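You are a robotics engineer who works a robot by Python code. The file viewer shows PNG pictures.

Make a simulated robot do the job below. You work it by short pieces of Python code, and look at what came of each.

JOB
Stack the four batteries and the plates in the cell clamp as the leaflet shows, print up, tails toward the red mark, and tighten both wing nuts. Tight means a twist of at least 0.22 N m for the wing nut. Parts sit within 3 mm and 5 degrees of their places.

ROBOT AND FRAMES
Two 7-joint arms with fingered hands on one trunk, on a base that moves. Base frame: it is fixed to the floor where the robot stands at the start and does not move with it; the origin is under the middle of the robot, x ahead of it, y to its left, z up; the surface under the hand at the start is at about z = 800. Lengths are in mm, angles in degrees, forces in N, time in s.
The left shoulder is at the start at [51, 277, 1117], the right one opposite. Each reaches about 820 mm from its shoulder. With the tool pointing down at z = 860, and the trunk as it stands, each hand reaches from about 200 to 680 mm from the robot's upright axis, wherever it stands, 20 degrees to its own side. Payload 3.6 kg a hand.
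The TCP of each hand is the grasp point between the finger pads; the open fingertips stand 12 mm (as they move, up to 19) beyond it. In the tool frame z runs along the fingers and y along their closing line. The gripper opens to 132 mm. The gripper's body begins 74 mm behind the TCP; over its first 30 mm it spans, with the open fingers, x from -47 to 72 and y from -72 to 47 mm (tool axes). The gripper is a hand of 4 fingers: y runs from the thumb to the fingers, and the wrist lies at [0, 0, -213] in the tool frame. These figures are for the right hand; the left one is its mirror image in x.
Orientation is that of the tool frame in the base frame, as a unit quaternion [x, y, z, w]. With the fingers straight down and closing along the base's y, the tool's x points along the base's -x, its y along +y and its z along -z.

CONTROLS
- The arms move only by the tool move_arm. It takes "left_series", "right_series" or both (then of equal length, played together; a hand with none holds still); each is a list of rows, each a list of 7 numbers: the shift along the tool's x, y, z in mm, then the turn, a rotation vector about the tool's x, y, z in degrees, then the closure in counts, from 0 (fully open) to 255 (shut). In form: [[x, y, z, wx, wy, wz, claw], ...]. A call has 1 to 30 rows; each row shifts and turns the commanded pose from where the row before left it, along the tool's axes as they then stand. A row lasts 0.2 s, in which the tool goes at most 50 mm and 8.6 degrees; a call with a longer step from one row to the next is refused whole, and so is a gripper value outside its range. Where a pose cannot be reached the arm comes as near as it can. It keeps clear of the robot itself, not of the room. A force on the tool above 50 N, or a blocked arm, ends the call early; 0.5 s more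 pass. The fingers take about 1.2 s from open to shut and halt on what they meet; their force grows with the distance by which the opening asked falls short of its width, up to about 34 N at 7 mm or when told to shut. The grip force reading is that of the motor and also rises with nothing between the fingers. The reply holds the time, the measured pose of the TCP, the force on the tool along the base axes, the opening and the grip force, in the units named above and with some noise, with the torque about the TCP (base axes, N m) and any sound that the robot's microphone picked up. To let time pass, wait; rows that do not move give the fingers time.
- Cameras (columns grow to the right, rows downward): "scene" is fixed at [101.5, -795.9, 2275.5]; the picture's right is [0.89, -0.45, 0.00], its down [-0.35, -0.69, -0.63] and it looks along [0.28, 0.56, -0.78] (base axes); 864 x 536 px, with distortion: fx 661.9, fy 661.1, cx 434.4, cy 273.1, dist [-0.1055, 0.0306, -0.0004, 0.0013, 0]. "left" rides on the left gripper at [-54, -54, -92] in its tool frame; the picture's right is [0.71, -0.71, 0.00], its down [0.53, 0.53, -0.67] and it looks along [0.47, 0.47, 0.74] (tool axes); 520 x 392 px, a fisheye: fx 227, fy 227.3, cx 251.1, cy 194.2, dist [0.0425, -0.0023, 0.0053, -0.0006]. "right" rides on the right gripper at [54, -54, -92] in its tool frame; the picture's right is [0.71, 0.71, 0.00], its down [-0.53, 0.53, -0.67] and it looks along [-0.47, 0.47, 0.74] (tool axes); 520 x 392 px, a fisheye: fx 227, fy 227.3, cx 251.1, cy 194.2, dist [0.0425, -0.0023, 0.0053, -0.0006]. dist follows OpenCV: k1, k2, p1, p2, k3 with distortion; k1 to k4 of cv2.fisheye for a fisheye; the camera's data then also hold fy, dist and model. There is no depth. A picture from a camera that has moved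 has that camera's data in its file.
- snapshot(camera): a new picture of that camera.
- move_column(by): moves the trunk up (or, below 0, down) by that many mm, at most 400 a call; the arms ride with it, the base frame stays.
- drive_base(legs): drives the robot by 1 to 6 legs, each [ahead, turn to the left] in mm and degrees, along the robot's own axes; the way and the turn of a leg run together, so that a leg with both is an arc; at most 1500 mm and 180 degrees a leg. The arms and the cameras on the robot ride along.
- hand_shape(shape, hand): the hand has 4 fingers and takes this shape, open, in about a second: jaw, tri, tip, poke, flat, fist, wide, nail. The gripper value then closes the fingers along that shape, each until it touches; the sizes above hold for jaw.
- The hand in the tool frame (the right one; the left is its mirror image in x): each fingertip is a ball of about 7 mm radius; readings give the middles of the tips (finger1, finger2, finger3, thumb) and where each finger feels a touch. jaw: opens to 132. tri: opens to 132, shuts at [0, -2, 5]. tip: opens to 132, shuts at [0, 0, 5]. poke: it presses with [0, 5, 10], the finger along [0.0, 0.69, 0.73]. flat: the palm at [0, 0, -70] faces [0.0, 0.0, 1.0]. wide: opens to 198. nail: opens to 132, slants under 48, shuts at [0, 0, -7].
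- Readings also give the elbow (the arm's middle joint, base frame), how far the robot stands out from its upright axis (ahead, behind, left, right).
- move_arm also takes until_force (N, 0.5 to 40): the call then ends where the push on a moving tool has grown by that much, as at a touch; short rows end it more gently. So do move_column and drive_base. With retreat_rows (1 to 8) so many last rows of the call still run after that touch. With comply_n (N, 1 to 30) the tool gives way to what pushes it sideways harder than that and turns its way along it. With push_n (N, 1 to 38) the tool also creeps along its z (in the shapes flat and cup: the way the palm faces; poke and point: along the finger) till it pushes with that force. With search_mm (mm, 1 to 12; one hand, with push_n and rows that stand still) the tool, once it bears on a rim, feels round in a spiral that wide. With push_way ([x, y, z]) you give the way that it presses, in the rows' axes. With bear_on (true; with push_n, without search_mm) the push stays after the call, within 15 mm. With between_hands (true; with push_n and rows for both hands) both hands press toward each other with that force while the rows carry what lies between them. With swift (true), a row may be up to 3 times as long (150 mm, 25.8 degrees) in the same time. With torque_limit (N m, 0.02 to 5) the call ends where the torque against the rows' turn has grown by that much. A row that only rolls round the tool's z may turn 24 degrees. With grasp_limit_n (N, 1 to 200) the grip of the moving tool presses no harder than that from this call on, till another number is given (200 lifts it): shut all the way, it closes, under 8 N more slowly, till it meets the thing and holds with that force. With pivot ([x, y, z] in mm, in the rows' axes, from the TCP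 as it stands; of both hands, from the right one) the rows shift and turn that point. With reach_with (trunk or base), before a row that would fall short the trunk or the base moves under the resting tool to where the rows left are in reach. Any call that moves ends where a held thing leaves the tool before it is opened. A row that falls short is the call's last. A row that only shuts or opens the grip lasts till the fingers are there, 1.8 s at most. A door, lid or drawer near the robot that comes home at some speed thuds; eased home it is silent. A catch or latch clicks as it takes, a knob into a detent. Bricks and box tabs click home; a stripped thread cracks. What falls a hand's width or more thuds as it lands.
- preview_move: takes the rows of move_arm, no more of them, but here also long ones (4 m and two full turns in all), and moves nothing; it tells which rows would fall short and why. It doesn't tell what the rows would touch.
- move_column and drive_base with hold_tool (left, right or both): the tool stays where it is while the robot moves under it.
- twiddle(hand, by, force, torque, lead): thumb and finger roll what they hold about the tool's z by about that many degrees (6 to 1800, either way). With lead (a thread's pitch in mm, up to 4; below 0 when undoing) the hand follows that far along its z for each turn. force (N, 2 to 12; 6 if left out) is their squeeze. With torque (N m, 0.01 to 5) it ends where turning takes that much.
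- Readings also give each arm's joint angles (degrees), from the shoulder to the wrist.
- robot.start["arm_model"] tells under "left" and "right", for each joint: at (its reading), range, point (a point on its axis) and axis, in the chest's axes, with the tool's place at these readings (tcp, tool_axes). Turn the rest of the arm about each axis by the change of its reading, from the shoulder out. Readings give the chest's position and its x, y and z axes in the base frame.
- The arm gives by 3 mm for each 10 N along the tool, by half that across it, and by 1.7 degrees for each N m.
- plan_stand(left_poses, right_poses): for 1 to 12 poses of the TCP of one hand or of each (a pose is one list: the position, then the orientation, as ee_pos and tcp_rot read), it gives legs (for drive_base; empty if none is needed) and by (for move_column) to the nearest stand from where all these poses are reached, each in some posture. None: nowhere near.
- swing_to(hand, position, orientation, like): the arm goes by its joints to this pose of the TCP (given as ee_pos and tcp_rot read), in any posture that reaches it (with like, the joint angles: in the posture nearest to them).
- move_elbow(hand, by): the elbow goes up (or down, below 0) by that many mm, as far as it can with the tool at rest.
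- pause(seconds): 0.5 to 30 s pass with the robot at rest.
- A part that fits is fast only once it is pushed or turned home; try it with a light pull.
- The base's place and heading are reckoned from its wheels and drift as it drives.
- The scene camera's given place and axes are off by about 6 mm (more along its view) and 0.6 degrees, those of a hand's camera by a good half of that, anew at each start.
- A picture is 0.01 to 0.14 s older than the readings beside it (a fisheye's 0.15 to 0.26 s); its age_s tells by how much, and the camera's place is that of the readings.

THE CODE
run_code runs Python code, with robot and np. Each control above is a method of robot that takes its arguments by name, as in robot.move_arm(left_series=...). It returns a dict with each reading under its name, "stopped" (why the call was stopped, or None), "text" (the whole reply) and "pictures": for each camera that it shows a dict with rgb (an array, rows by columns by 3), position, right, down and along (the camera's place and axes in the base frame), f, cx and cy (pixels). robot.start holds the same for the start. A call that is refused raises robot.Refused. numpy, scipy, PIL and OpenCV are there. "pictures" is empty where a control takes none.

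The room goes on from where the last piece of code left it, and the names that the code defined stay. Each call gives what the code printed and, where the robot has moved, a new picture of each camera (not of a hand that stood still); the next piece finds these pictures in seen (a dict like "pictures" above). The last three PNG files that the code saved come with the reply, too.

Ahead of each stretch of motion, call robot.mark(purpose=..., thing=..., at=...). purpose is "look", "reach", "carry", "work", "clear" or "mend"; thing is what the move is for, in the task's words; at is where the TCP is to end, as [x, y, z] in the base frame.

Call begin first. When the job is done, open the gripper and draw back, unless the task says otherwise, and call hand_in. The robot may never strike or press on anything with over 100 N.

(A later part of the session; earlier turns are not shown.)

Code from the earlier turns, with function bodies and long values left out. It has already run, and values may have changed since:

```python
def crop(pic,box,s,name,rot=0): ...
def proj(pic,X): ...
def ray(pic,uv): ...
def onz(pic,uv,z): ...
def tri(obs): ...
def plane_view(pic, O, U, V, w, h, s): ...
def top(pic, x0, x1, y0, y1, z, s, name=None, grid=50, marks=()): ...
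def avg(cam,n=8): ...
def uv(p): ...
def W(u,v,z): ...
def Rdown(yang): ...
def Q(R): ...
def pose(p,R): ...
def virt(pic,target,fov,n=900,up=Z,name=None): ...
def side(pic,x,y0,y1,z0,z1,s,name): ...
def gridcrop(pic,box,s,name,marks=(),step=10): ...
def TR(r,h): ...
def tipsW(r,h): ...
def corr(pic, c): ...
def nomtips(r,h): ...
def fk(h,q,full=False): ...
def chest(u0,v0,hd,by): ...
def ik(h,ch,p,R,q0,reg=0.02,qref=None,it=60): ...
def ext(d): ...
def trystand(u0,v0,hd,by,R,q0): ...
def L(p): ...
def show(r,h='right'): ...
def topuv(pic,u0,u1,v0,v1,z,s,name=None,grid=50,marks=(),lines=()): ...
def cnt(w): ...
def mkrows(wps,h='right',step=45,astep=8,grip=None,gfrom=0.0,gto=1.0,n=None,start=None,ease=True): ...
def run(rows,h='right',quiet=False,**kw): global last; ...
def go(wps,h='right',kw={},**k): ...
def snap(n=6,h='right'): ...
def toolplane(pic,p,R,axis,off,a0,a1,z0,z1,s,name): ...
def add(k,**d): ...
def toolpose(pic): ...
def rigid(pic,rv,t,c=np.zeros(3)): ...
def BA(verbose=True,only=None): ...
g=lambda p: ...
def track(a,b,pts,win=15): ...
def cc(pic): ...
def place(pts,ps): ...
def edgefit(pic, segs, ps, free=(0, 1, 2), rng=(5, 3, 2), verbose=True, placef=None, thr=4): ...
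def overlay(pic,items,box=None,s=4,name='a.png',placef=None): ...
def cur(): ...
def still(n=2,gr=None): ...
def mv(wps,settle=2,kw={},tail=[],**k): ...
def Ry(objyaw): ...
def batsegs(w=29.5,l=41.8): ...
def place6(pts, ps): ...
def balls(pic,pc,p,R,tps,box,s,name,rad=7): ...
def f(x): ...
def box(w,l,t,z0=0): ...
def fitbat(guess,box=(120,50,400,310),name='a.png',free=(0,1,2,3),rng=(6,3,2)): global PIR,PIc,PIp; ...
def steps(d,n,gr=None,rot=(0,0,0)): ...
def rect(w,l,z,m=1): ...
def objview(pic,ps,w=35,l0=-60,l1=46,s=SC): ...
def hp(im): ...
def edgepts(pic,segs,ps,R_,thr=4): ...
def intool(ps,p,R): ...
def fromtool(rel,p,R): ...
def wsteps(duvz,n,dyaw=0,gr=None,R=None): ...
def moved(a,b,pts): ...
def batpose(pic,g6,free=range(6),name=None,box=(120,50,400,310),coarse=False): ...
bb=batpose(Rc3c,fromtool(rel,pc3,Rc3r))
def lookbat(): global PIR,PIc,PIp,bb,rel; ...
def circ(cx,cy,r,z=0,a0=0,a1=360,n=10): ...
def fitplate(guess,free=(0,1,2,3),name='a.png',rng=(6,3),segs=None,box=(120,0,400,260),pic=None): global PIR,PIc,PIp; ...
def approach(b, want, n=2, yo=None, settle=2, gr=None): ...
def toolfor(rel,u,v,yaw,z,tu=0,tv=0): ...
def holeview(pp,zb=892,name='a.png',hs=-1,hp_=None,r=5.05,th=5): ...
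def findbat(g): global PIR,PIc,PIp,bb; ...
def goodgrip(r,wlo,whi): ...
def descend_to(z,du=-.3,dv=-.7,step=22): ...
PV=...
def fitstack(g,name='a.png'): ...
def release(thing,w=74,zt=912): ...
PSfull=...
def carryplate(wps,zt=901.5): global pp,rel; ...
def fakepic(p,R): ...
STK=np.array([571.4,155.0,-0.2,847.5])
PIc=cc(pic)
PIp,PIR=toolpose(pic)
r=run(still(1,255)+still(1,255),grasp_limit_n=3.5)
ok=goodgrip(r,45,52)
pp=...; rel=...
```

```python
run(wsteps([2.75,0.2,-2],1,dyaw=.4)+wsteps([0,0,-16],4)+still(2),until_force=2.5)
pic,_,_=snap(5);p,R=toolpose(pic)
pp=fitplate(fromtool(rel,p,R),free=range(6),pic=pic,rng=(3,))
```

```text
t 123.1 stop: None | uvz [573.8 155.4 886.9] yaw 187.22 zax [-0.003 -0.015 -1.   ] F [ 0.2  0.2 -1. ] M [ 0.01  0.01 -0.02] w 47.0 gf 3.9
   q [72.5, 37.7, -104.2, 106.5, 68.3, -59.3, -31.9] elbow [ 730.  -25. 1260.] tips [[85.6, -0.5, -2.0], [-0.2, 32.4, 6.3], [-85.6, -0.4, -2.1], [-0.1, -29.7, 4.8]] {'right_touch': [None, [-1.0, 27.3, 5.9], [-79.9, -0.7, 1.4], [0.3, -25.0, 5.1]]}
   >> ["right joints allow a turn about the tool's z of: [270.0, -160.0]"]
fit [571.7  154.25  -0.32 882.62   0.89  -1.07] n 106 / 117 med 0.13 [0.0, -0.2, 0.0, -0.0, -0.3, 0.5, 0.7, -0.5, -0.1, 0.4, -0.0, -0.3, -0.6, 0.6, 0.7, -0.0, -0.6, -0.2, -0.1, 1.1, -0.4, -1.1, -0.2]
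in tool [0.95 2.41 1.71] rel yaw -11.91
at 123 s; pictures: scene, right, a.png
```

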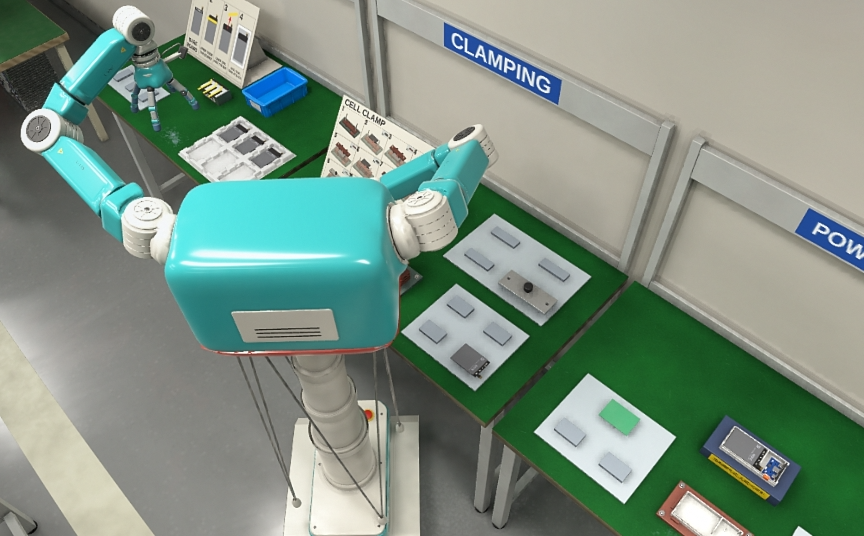

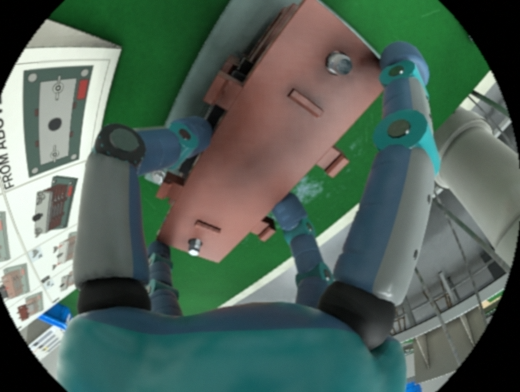

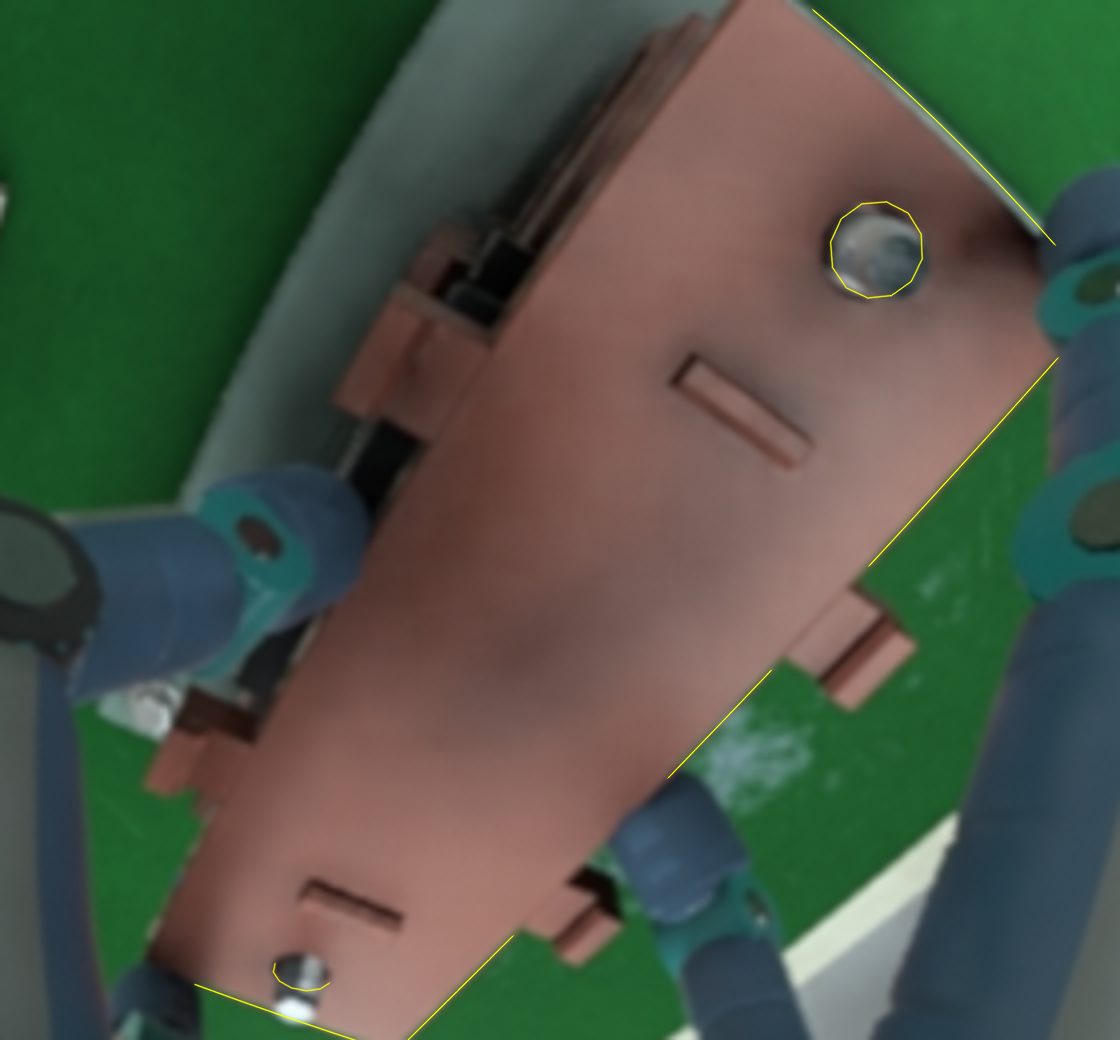

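```python
z0=cur()[0][2];print(z0)
run(wsteps([-.3,0,-(z0-866)],5)+still(2),until_force=3)
pic,_,_=snap(5);p,R=toolpose(pic);print(uv(p))
pp=fitplate(fromtool(rel,p,R),free=range(6),pic=pic,rng=(3,))
```

```text
884.3252618536554
t 124.7 stop: None | uvz [572.8 154.8 867.8] yaw 187.22 zax [-0.003 -0.015 -1.   ] F [-0.1 -0.1 -0.1] M [-0.03 -0.01  0.02] w 46.7 gf 3.6
   q [70.6, 36.4, -104.9, 104.0, 66.7, -58.1, -32.4] elbow [ 724.  -28. 1245.] tips [[85.6, -0.5, -2.0], [-0.2, 32.4, 6.3], [-85.6, -0.4, -2.1], [-0.1, -29.7, 4.8]] {'right_touch': [None, [-1.7, 26.8, 6.2], [-80.7, -1.0, 1.2], [1.4, -24.6, 4.7]]}
   >> ["right joints allow a turn about the tool's z of: [280.0, -160.0]"]
[573.33144507 154.7249016  865.83758999]
fit [571.08 155.55   0.09 864.2    0.23  -0.15] n 105 / 117 med 0.1 [0.0, -0.0, 0.0, -0.0, -0.1, -0.0, 0.1, 0.1, -0.2, -0.5, 1.1, None, 0.1, -0.1, 0.8, 0.5, -0.0, 0.0, -0.5, None, None, -0.1, 0.3]
in tool [-0.35  2.38  1.63] rel yaw -12.33
at 125 s; pictures: scene, right, a.png
```

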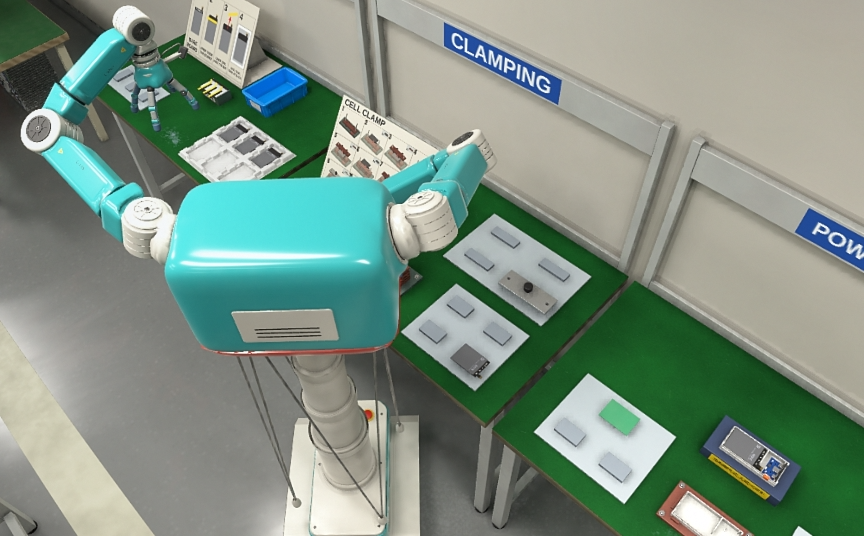

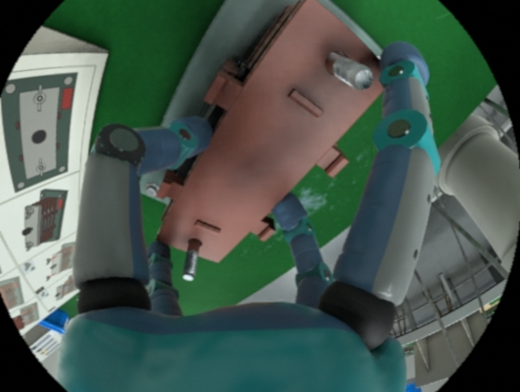

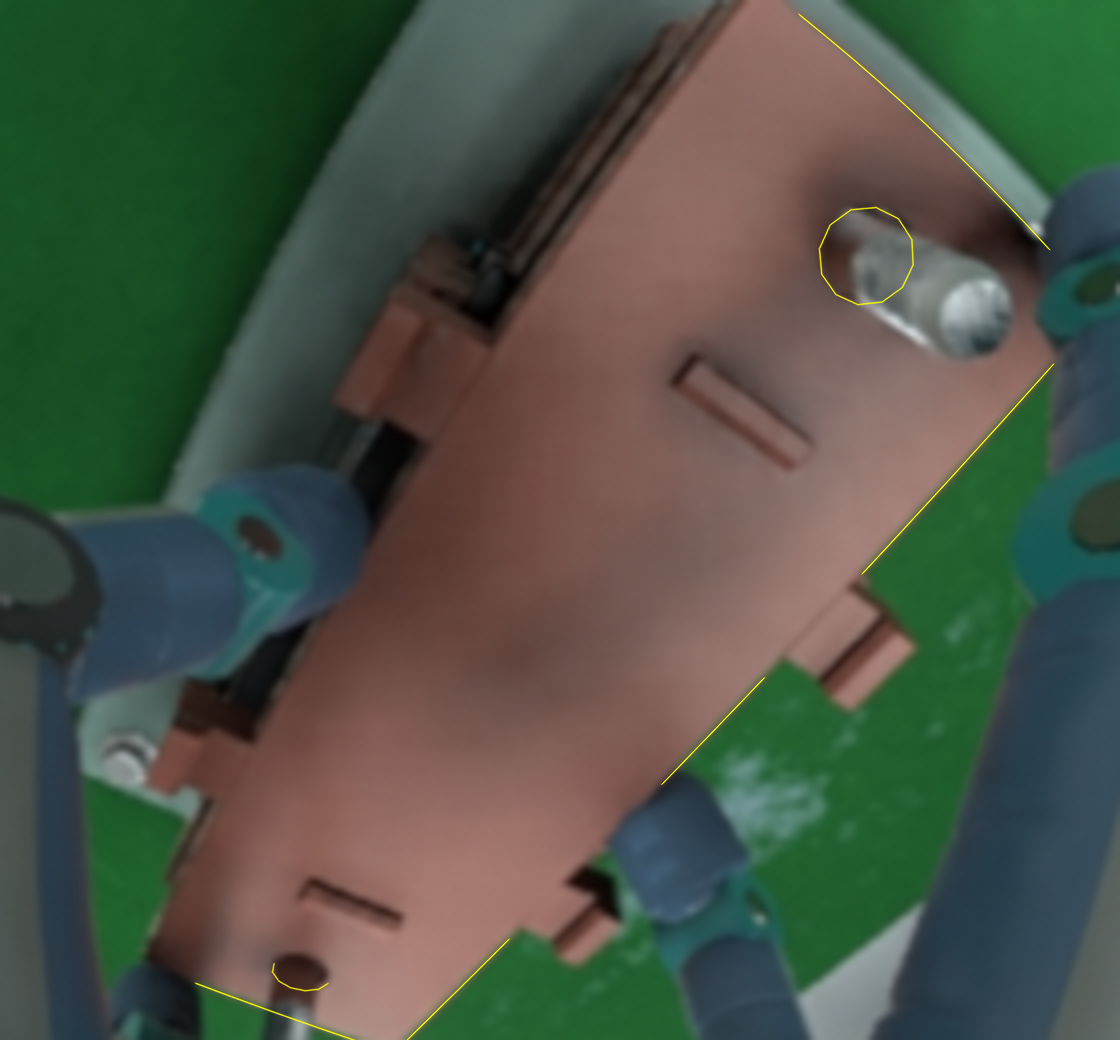

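```python
def release(thing,w=74,zt=912):
    robot.mark(purpose='clear',thing=thing,at=L(W(572,155,zt)))
    gg=cnt(w);dz=zt-cur()[0][2]
    run(still(2,gg)+wsteps([0,0,10],1,gr=gg)+wsteps([0,0,dz-18],2,gr=gg)+wsteps([0,0,8],1,gr=gg)+still(2,gg))
release('third plate',w=76)
pic,_,_=snap(5)
p3=fitplate([571.3,155.3,0,859.5],free=range(6),pic=pic,segs=PSfull)
```

```text
t 127.3 stop: None | uvz [573.2 154.6 914.3] yaw 187.22 zax [-0.003 -0.015 -1.   ] F [-0.2 -0.   0.3] M [-0.    0.02  0.01] w 76.4 gf 0.1
   q [75.8, 39.8, -103.6, 110.3, 70.9, -60.5, -31.2] elbow [ 734.  -30. 1283.] tips [[94.5, -0.2, -7.6], [0.1, 44.6, 5.9], [-89.9, -0.4, -3.8], [-0.2, -43.9, 5.2]] {}
   >> ["right joints allow a turn about the tool's z of: [250.0, -150.0]"]
fit [571.43 156.37  -0.08 863.08  -2.19   0.57] n 123 / 141 med 0.35 [-0.1, 0.7, -0.1, -0.0, 0.1, -1.3, -0.4, 0.7, 1.1, 1.1, -0.7, 0.5, -0.4, -1.1, -0.1, -0.1, 0.4, -0.3, 0.2, 0.1, None, -1.2, 0.1]
in tool [-1.1   2.32 50.75] rel yaw -12.12
at 127 s; pictures: scene, right, a.png
```

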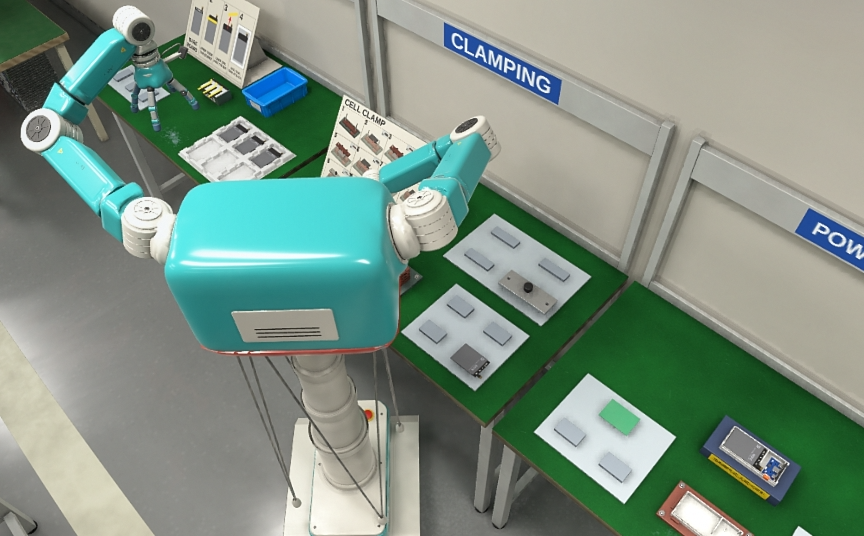

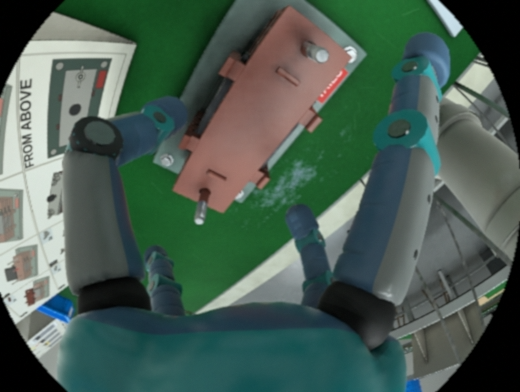

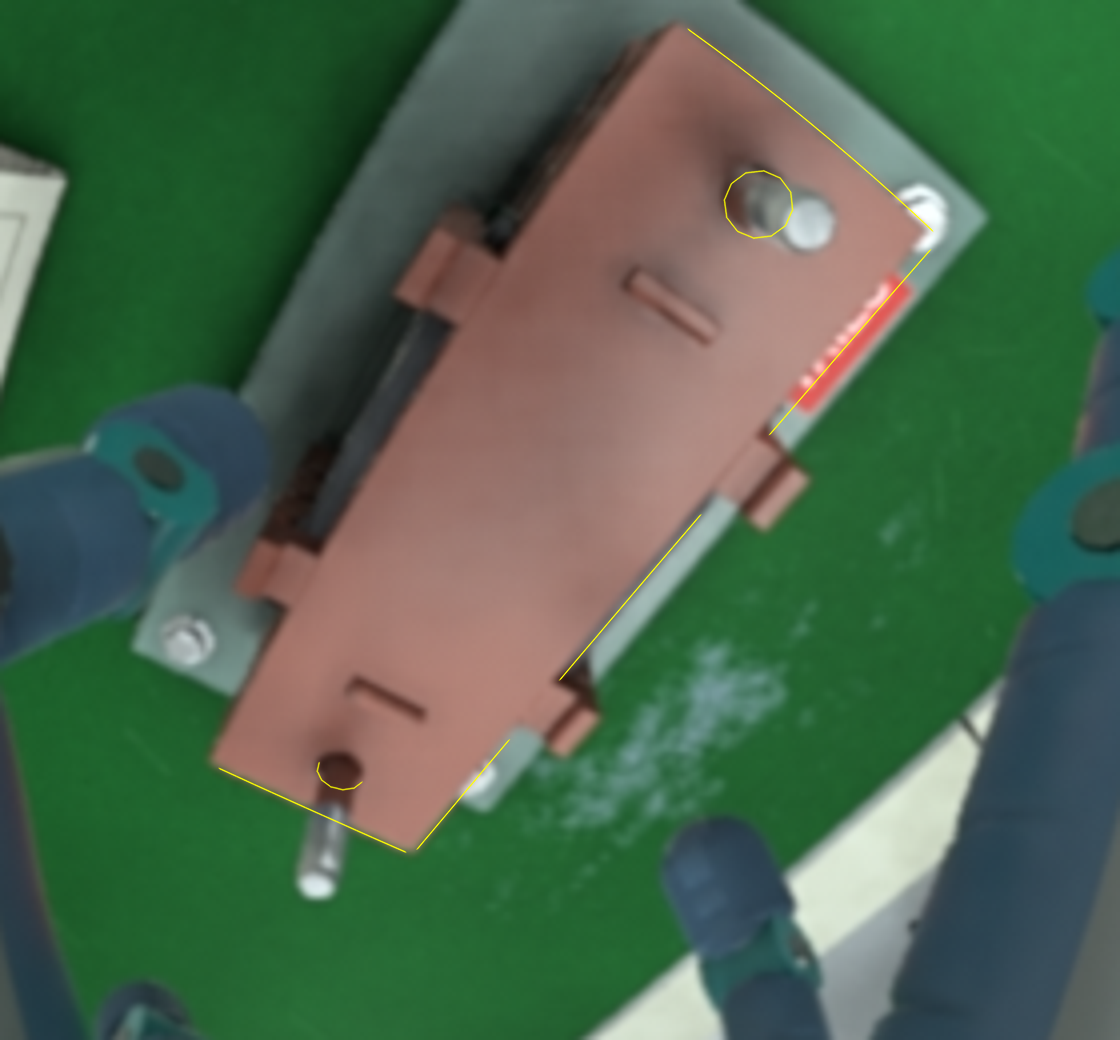

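```python
s_=edgefit(PIc,PV,np.r_[571.3,155.3,0,860,0,0],free=(0,1,2,3),placef=place6,rng=(3,2,2))
s2=edgefit(PIc,PV,s_,free=(0,1,2,3,4),placef=place6,rng=(2,2))
overlay(PIc,[(PV+rect(48,160) if False else PV,s_)],(150,0,380,230),5,'a.png',place6)
print(STK, [np.array(x).shape for x in PV][:3])
```

```text
fit [571.58 155.53  -0.38 860.88   0.     0.  ] n 56 / 57 med 0.17 [-0.1, -0.0, -0.1, 0.1, 0.5, 0.0, -0.1]
fit [571.41 154.36  -0.62 858.24   2.8    0.  ] n 55 / 57 med 0.12 [0.0, 0.0, -0.1, 0.0, 0.1, -0.0, -0.0]
[571.4 155.   -0.2 847.5] [(2, 3), (2, 3), (2, 3)]
at 127 s; pictures: a.png
```

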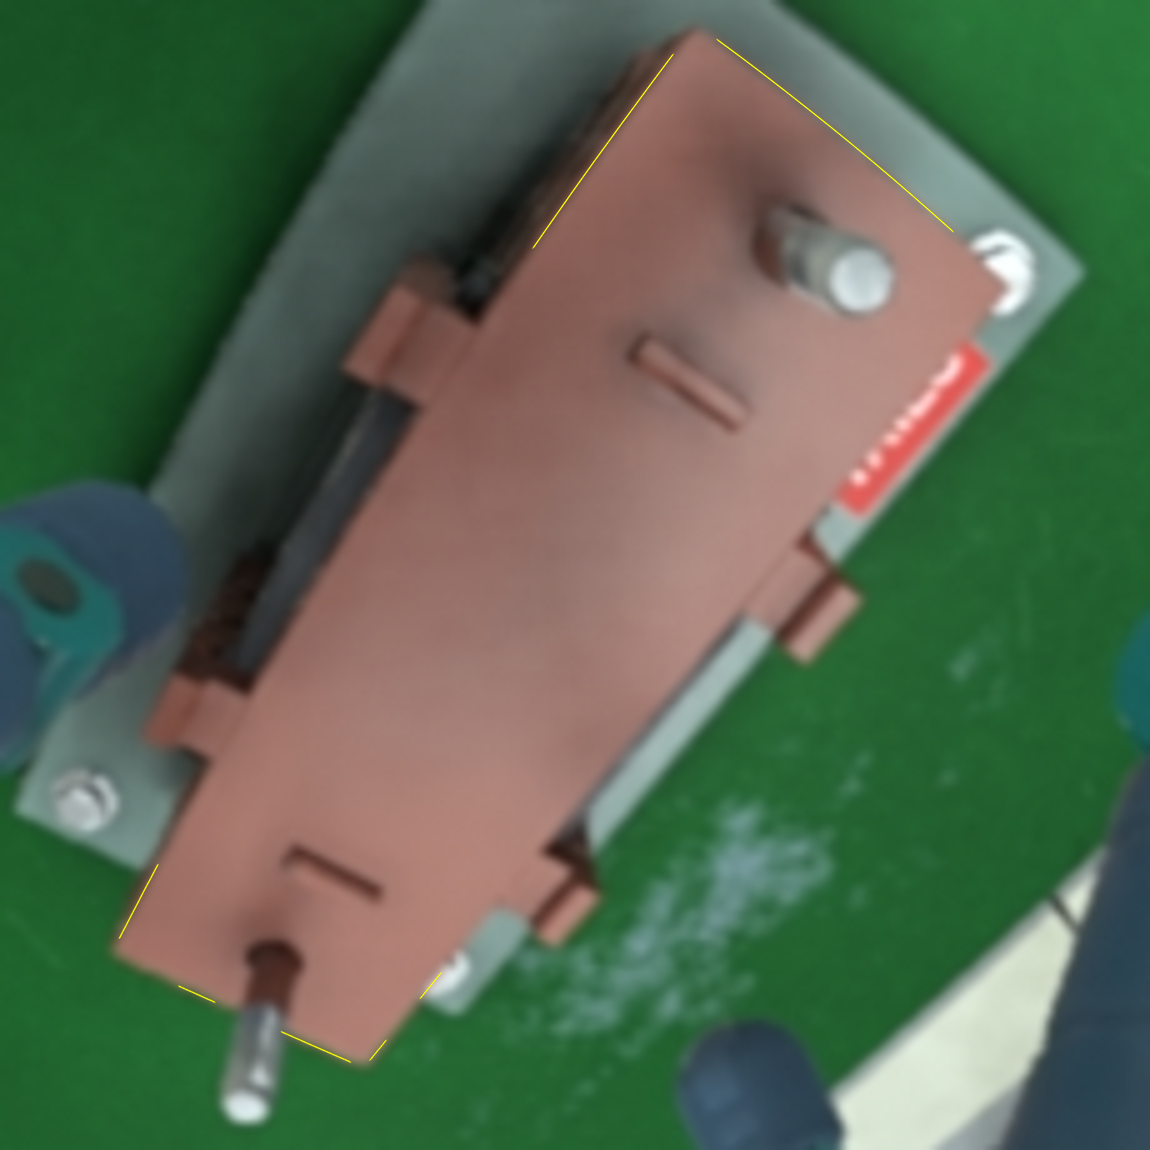

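```python
STK=np.array([571.5,155.4,-0.3,859.6])
robot.mark(purpose='reach',thing='fourth battery',at=L(W(513,-226,823)))
wp=[(W(560,60,920),None),(W(525,-150,895),None),(W(513.5,-226,851),Ry(.5))]
rows=mkrows(wp,start=cur(),step=45,grip=cnt(77));print(robot.preview_move(right_series=rows)['text'])
mv(wp,step=45,grip=cnt(77))
findbat([512,-226,.5,820.5,0,0])
```

```text
right hand would fall short: row 7, 8 (row 7: the arm would meet the robot's body; short by 41.0 mm and 0.0 degrees; another posture of the arm reaches the last pose; with reach_with the robot looks for a place from which the rows are in reach)
right fingertips at the last pose, as now bent (base frame): [[570.0, -138.0, 861.0], [515.0, -48.0, 847.0], [551.0, 46.0, 856.0], [604.0, -39.0, 848.0]]
t 129.6 stop: None | uvz [536.1 -71.1 910.4] yaw 187.22 zax [-0.004 -0.021 -1.   ] F [-0.2  0.2  0.2] M [ 0.01 -0.03  0.  ] w 76.5 gf 0.2
   q [83.8, 46.3, -146.5, 144.2, 20.8, -52.4, 15.9] elbow [ 751.  -61. 1324.] tips [[94.5, -0.2, -7.6], [0.1, 44.6, 5.9], [-89.9, -0.4, -3.8], [-0.2, -43.9, 5.2]] {}
   >> ['right hand out of reach, approached as far as the arm can: row 6 (row 6: joint 3, 4 at its end (1 is at the shoulder); short by 17.0 mm and 0.0 degrees)', "right joints allow a turn about the tool's z of: [160.0, -180.0]"]
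   cam-derived [537.  -72.2 908.4] 187.1
bat [ 509.33 -226.85    0.79  816.01    0.      0.  ] med 0.08 [0.0, 0.0, 0.15, 0.0] 58
in tool [155.01  -6.12  95.71] rel yaw -13.1
at 130 s; pictures: scene, right, a.png
```

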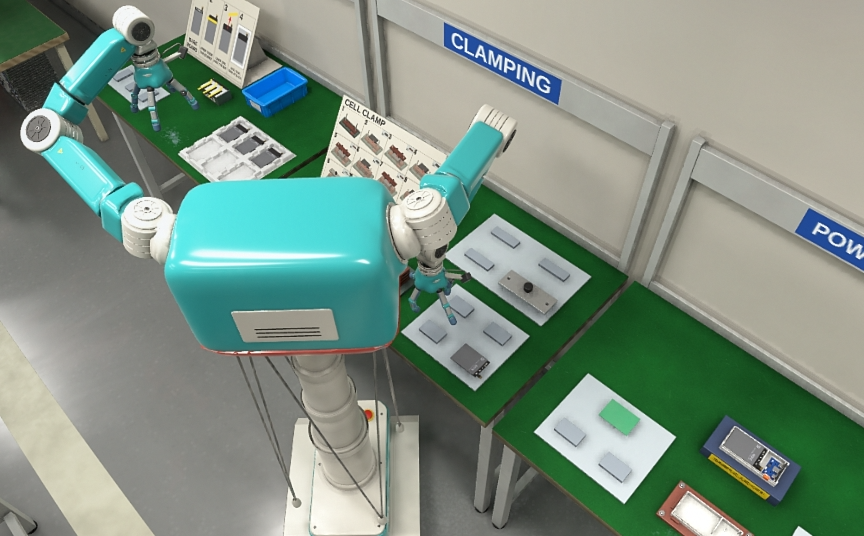

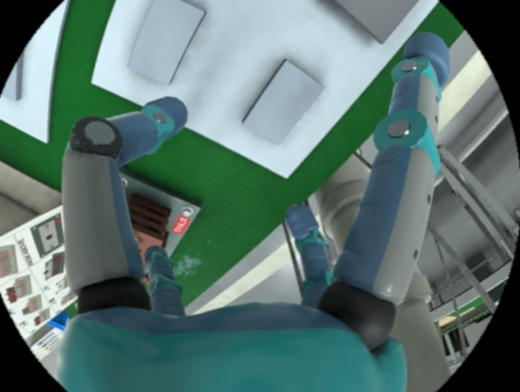

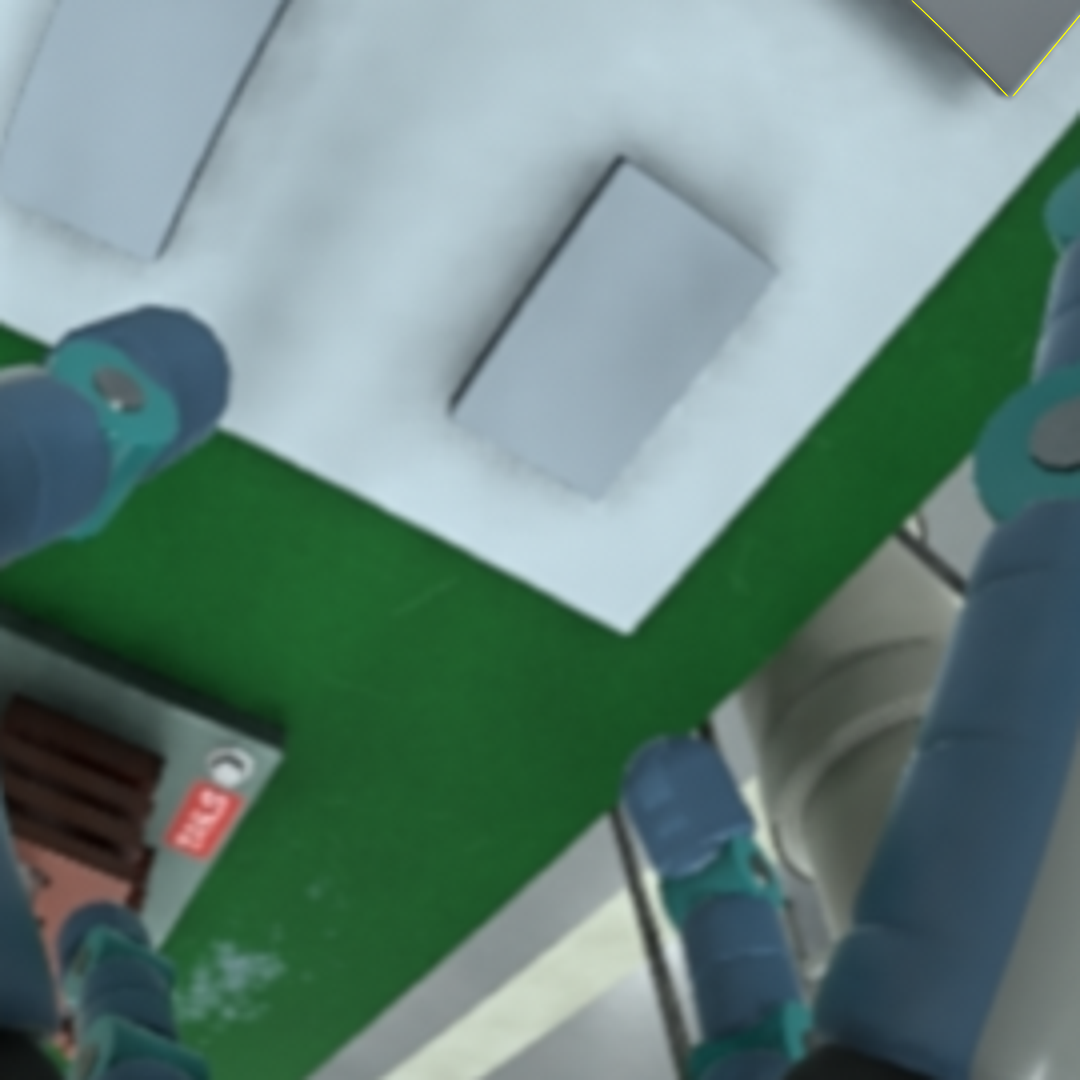

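```python
c0=cur()
for wp in ([(W(540,-130,865),None),(W(513.5,-226,851),Ry(.5)),(W(513.5,-226,823),Ry(.5))],
           [(W(560,-130,870),None),(W(545,-210,853),Ry(.5)),(W(513.5,-226,851),Ry(.5)),(W(513.5,-226,823),Ry(.5))],
           [(W(580,-130,880),None),(W(570,-220,853),Ry(.5)),(W(513.5,-226,851),Ry(.5)),(W(513.5,-226,823),Ry(.5))]):
    rows=mkrows(wp,start=c0,step=35,grip=cnt(77));print(len(rows),robot.preview_move(right_series=rows)['text'][:330])
```

```text
7 every row is in reach
right fingertips at the last pose, as now bent (base frame): [[572.0, -135.0, 834.0], [517.0, -46.0, 819.0], [552.0, 49.0, 829.0], [605.0, -36.0, 821.0]]
8 every row is in reach
right fingertips at the last pose, as now bent (base frame): [[572.0, -135.0, 834.0], [517.0, -46.0, 819.0], [552.0, 49.0, 829.0], [605.0, -36.0, 821.0]]
9 every row is in reach
right fingertips at the last pose, as now bent (base frame): [[572.0, -135.0, 834.0], [517.0, -46.0, 819.0], [552.0, 49.0, 829.0], [605.0, -36.0, 821.0]]
at 130 s; pictures: scene
```

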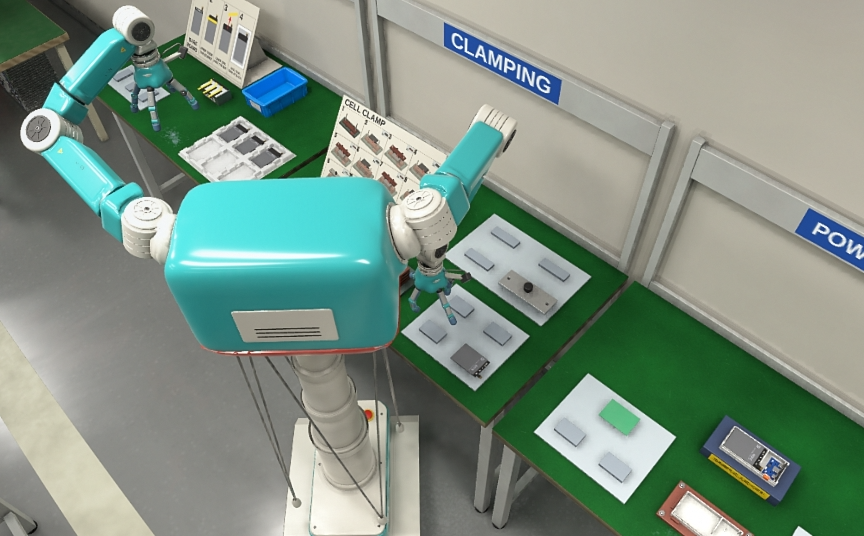

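```python
def mv(wps,settle=2,kw={},tail=[],force=False,**k):
    rows=mkrows(wps,start=cur(),**k);rows+=tail;rows+=still(settle,rows[-1][6])
    t=robot.preview_move(right_series=rows)['text']
    if not t.startswith('every row is in reach') and not force: raise RuntimeError(t[:500])
    r=run(rows,**kw);p,R=cur();print('   cam-derived',uv(p).round(1),round(np.degrees(np.arctan2(R[1,1],R[0,1]))%360,2));return r
mv([(W(540,-130,868),None),(W(512,-226,851),Ry(.5))],step=38,grip=cnt(77))
findbat([510,-226.5,.7,820.5,0,0])
```

```text
t 131.2 stop: None | uvz [ 516.  -225.4  852.7] yaw 186.32 zax [ 0.004 -0.003 -1.   ] F [-0.2  0.5  0.5] M [-0.01 -0.02  0.01] w 77.0 gf 0.1
   q [42.5, 74.9, -138.4, 138.3, -9.4, -56.3, -4.0] elbow [ 725. -283. 1250.] tips [[94.5, -0.2, -7.6], [0.1, 44.6, 5.9], [-89.9, -0.4, -3.8], [0.0, -45.2, 5.0]] {}
   >> ["right joints allow a turn about the tool's z of: [320.0, -170.0]"]
   cam-derived [ 515.1 -225.6  852.1] 186.33
bat [ 511.44 -226.77    0.72  821.89    0.      0.  ] med 0.14 [0.99, 0.98, 0.94, 0.92] 91
in tool [ 1.89  3.36 30.17] rel yaw -13.79
at 131 s; pictures: scene, right, a.png
```

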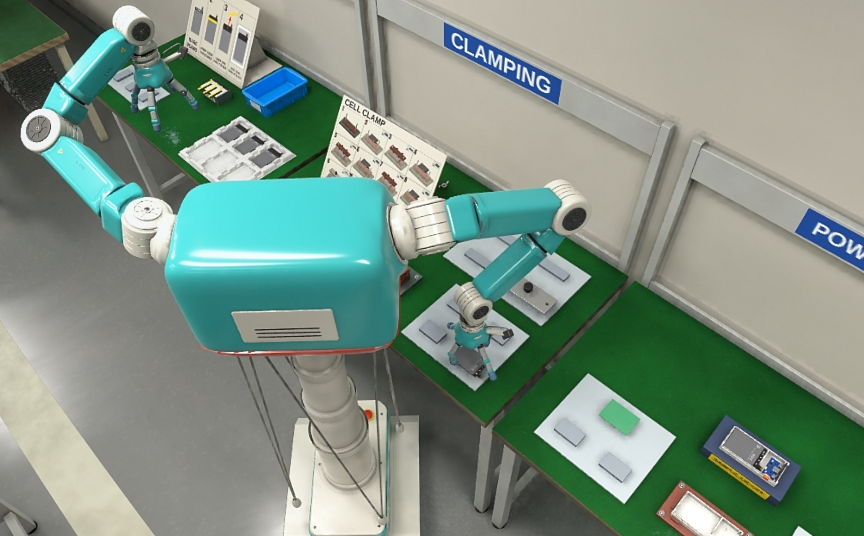

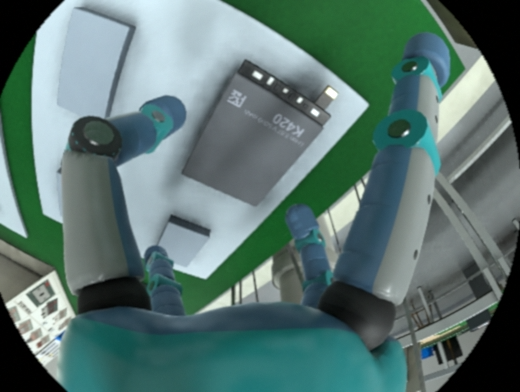

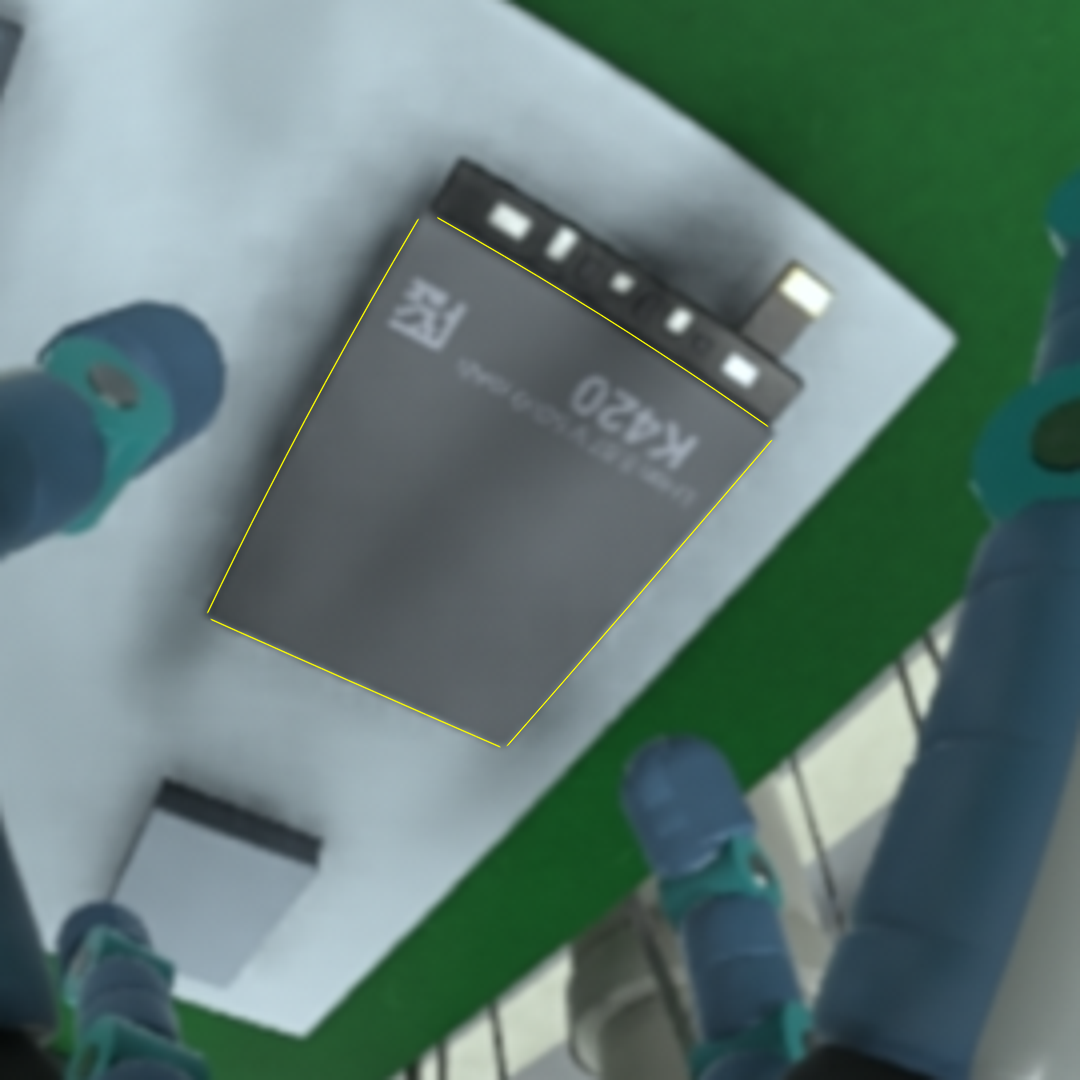

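```python
approach(bb,[0,2.3,1.7]); findbat(bb)
```

```text
t 132.1 stop: None | uvz [ 514.2 -225.9  825.5] yaw 186.0 zax [ 0.002 -0.004 -1.   ] F [0.4 0.6 0.5] M [ 0.05 -0.02 -0.01] w 77.0 gf 0.1
   q [33.9, 73.4, -128.9, 132.1, -7.3, -54.0, -7.2] elbow [ 714. -299. 1232.] tips [[94.5, -0.2, -7.6], [0.1, 44.6, 5.9], [-89.9, -0.4, -3.8], [0.0, -45.2, 5.0]] {}
   >> ["right joints allow a turn about the tool's z of: [320.0, -180.0]"]
bat [ 511.69 -224.8     0.74  821.08    0.      0.  ] med 0.11 [1.0, 0.99, 0.95, 0.95] 86
in tool [-0.23  1.82  4.09] rel yaw -14.24
at 132 s; pictures: scene, right, a.png
```

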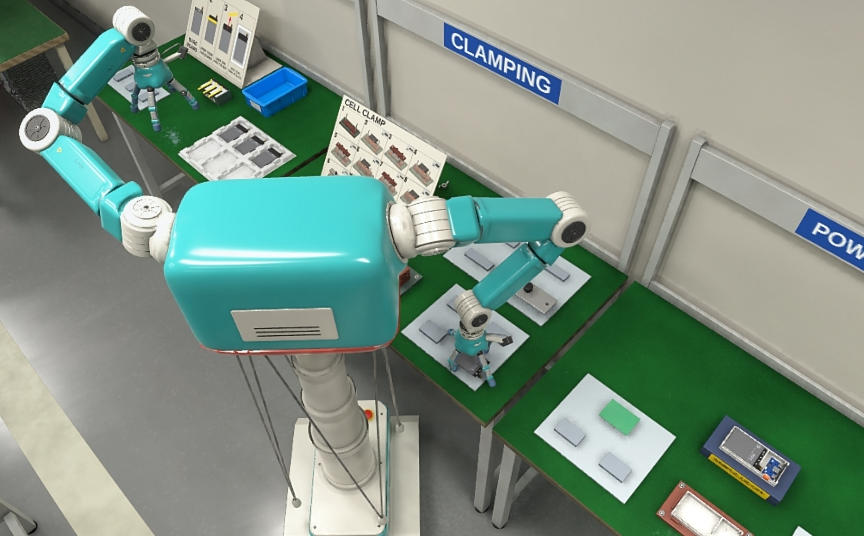

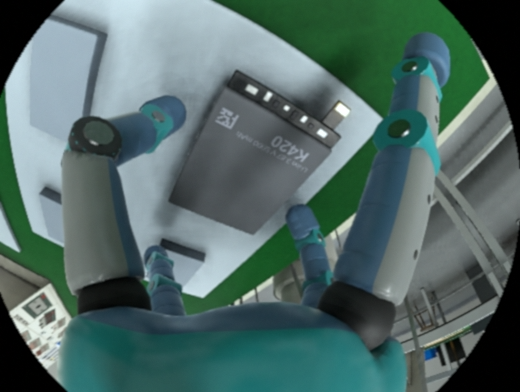

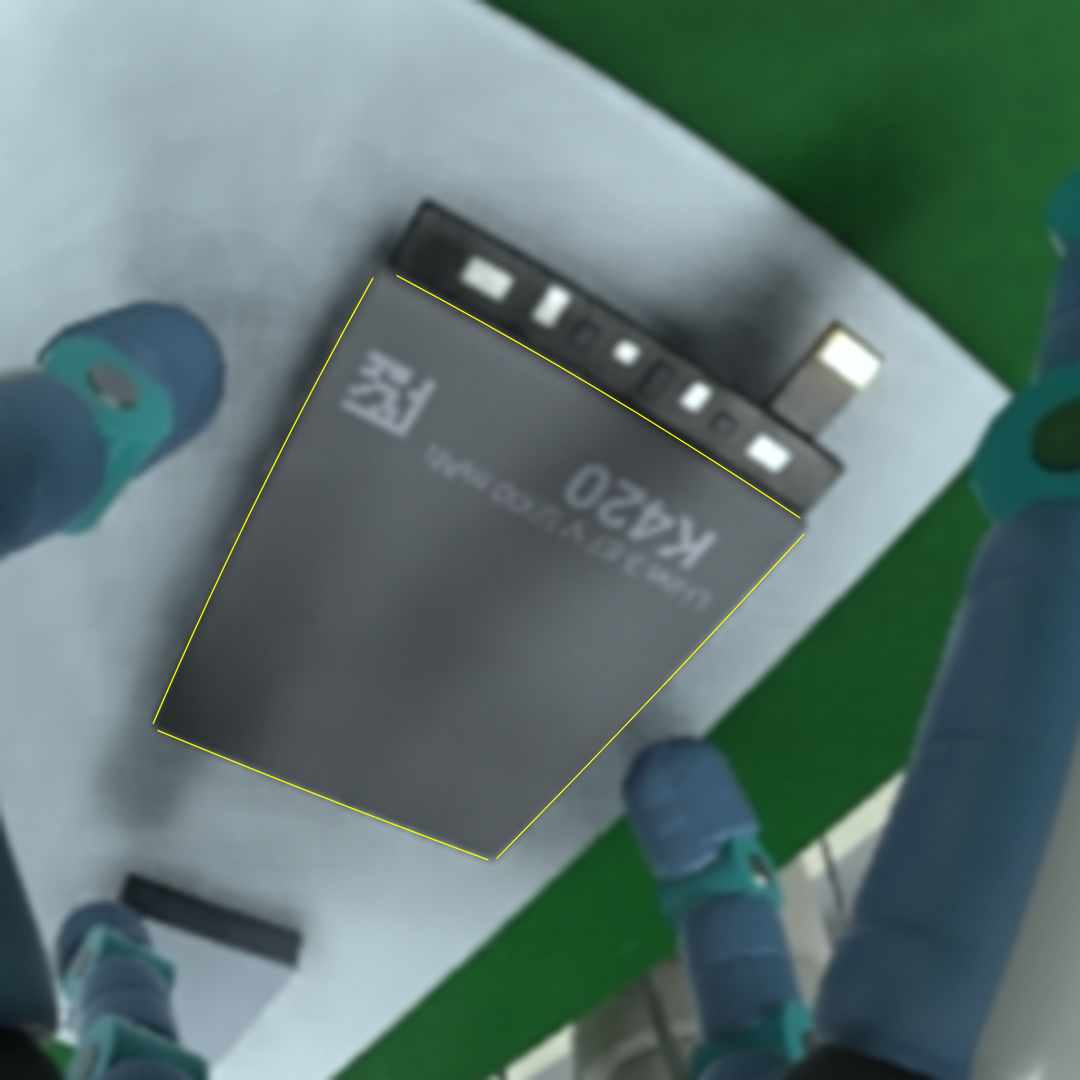

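```python
rel=intool(bb,PIp,PIR);rel=(rel[0]-np.array([0,0,2.1]),rel[1])
r=run(steps([0,0,2.1],1)+still(1,255)+still(1,255),grasp_limit_n=4)
print(goodgrip(r,55,62))
lookbat()
tp,tR=toolfor(rel,STK[0]-.3,STK[1]-.7,STK[2],905)
wp=[(W(520,-224,843),None),(W(580,-160,875),None),(W(600,-20,912),tR),(W(585,70,917),tR),(tp+W(0,-8,6),tR),(tp,tR)]
rows=mkrows(wp,start=cur(),step=38);print(len(rows),robot.preview_move(right_series=rows)['text'][:330])
```

```text
t 133.9 stop: None | uvz [ 513.2 -227.4  823.8] yaw 186.0 zax [ 0.002 -0.004 -1.   ] F [ 0.4 -0.4  0. ] M [ 0.03 -0.02  0.  ] w 57.9 gf 3.5
   q [32.4, 73.9, -127.2, 132.1, -7.0, -53.9, -8.4] elbow [ 712. -302. 1231.] tips [[88.2, 0.3, -3.4], [-0.2, 36.5, 4.9], [-88.7, -0.4, -4.4], [0.3, -35.9, 5.4]] {'right_touch': [None, [-0.4, 31.1, 5.4], None, [1.4, -31.3, 5.7]]}
   >> ["right joints allow a turn about the tool's z of: [320.0, -180.0]"]
True
bat [ 511.92 -226.08   -0.57  820.99   -0.09    0.46] med 0.1 [1.0, 0.99, 0.92, 0.95] 86
rel [-0.52  1.51  1.19] tcp [ 513.3 -226.9  822.2]
13 every row is in reach
right fingertips at the last pose, as now bent (base frame): [[498.0, 248.0, 910.0], [453.0, 331.0, 902.0], [479.0, 424.0, 912.0], [524.0, 339.0, 903.0]]
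at 134 s; pictures: scene, right
```

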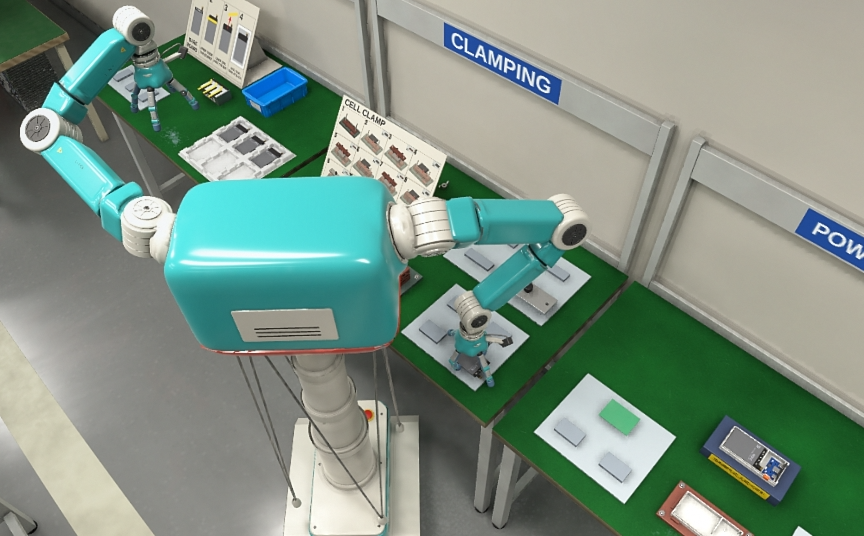

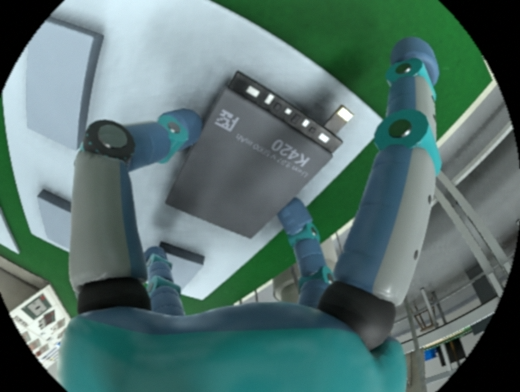

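```python
robot.mark(purpose='carry',thing='fourth battery',at=L(tp+W(0,0,STK[3]+5-905)))
wp[0]=(W(515,-226,843),None)
mv(wp,step=38)
lookbat()
if abs(rel[0][2]-1.4)<1.5 and abs(bb[4])<3 and abs(bb[5])<3:
    descend_to(STK[3]+5+5)
    lookbat(); sk=fitstack(STK)
```

```text
t 137.2 stop: None | uvz [571.  156.2 908. ] yaw 186.32 zax [ 0.008  0.002 -1.   ] F [-0.6  0.2  0.3] M [ 0.01 -0.   -0.01] w 57.7 gf 4.1
   q [74.8, 39.2, -103.9, 110.2, 68.1, -60.2, -28.8] elbow [ 731.  -28. 1276.] tips [[85.9, 0.6, -1.0], [-0.2, 36.5, 4.9], [-87.7, -0.4, -2.8], [0.3, -35.9, 5.4]] {'right_touch': [None, [-1.5, 31.7, 4.6], None, [1.0, -31.4, 5.5]]}
   >> ["right joints allow a turn about the tool's z of: [250.0, -160.0]"]
   cam-derived [572.5 153.8 906.8] 186.37
bat [571.49 154.61  -0.12 905.16  -0.     0.46] med 0.11 [1.0, 0.99, 0.91, 0.96] 74
rel [-0.58  1.15  1.64] tcp [572.5 153.8 906.8]
t 138.2 stop: None | uvz [571.7 155.3 873.5] yaw 186.16 zax [ 0.015 -0.003 -1.   ] F [ 0.   0.9 -0.7] M [-0.01  0.    0.02] w 57.7 gf 3.9
   q [71.1, 36.5, -105.4, 105.6, 64.7, -58.4, -28.7] elbow [ 726.  -25. 1252.] tips [[85.9, 0.6, -1.0], [-0.2, 36.5, 4.9], [-87.7, -0.4, -2.8], [0.3, -35.9, 5.4]] {'right_touch': [None, [-1.1, 31.2, 5.0], None, [1.2, -31.1, 5.1]]}
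   >> ["right joints allow a turn about the tool's z of: [270.0, -170.0]"]
bat [570.79 153.86  -0.45 870.54  -0.27   0.2 ] med 0.12 [1.0, 0.99, 0.9, 0.95] 76
rel [-0.58  1.15  1.69] tcp [571.8 153.  872.2]
fit [571.21 154.22  -0.32 859.26   0.     0.  ] n 49 / 57 med 0.11 [-0.1, 0.0, -1.8, 0.0, 0.0, 0.0, 0.0]
bat - plate [-0.42 -0.37 -0.12 11.28]
at 138 s; pictures: scene, right, a.png
```

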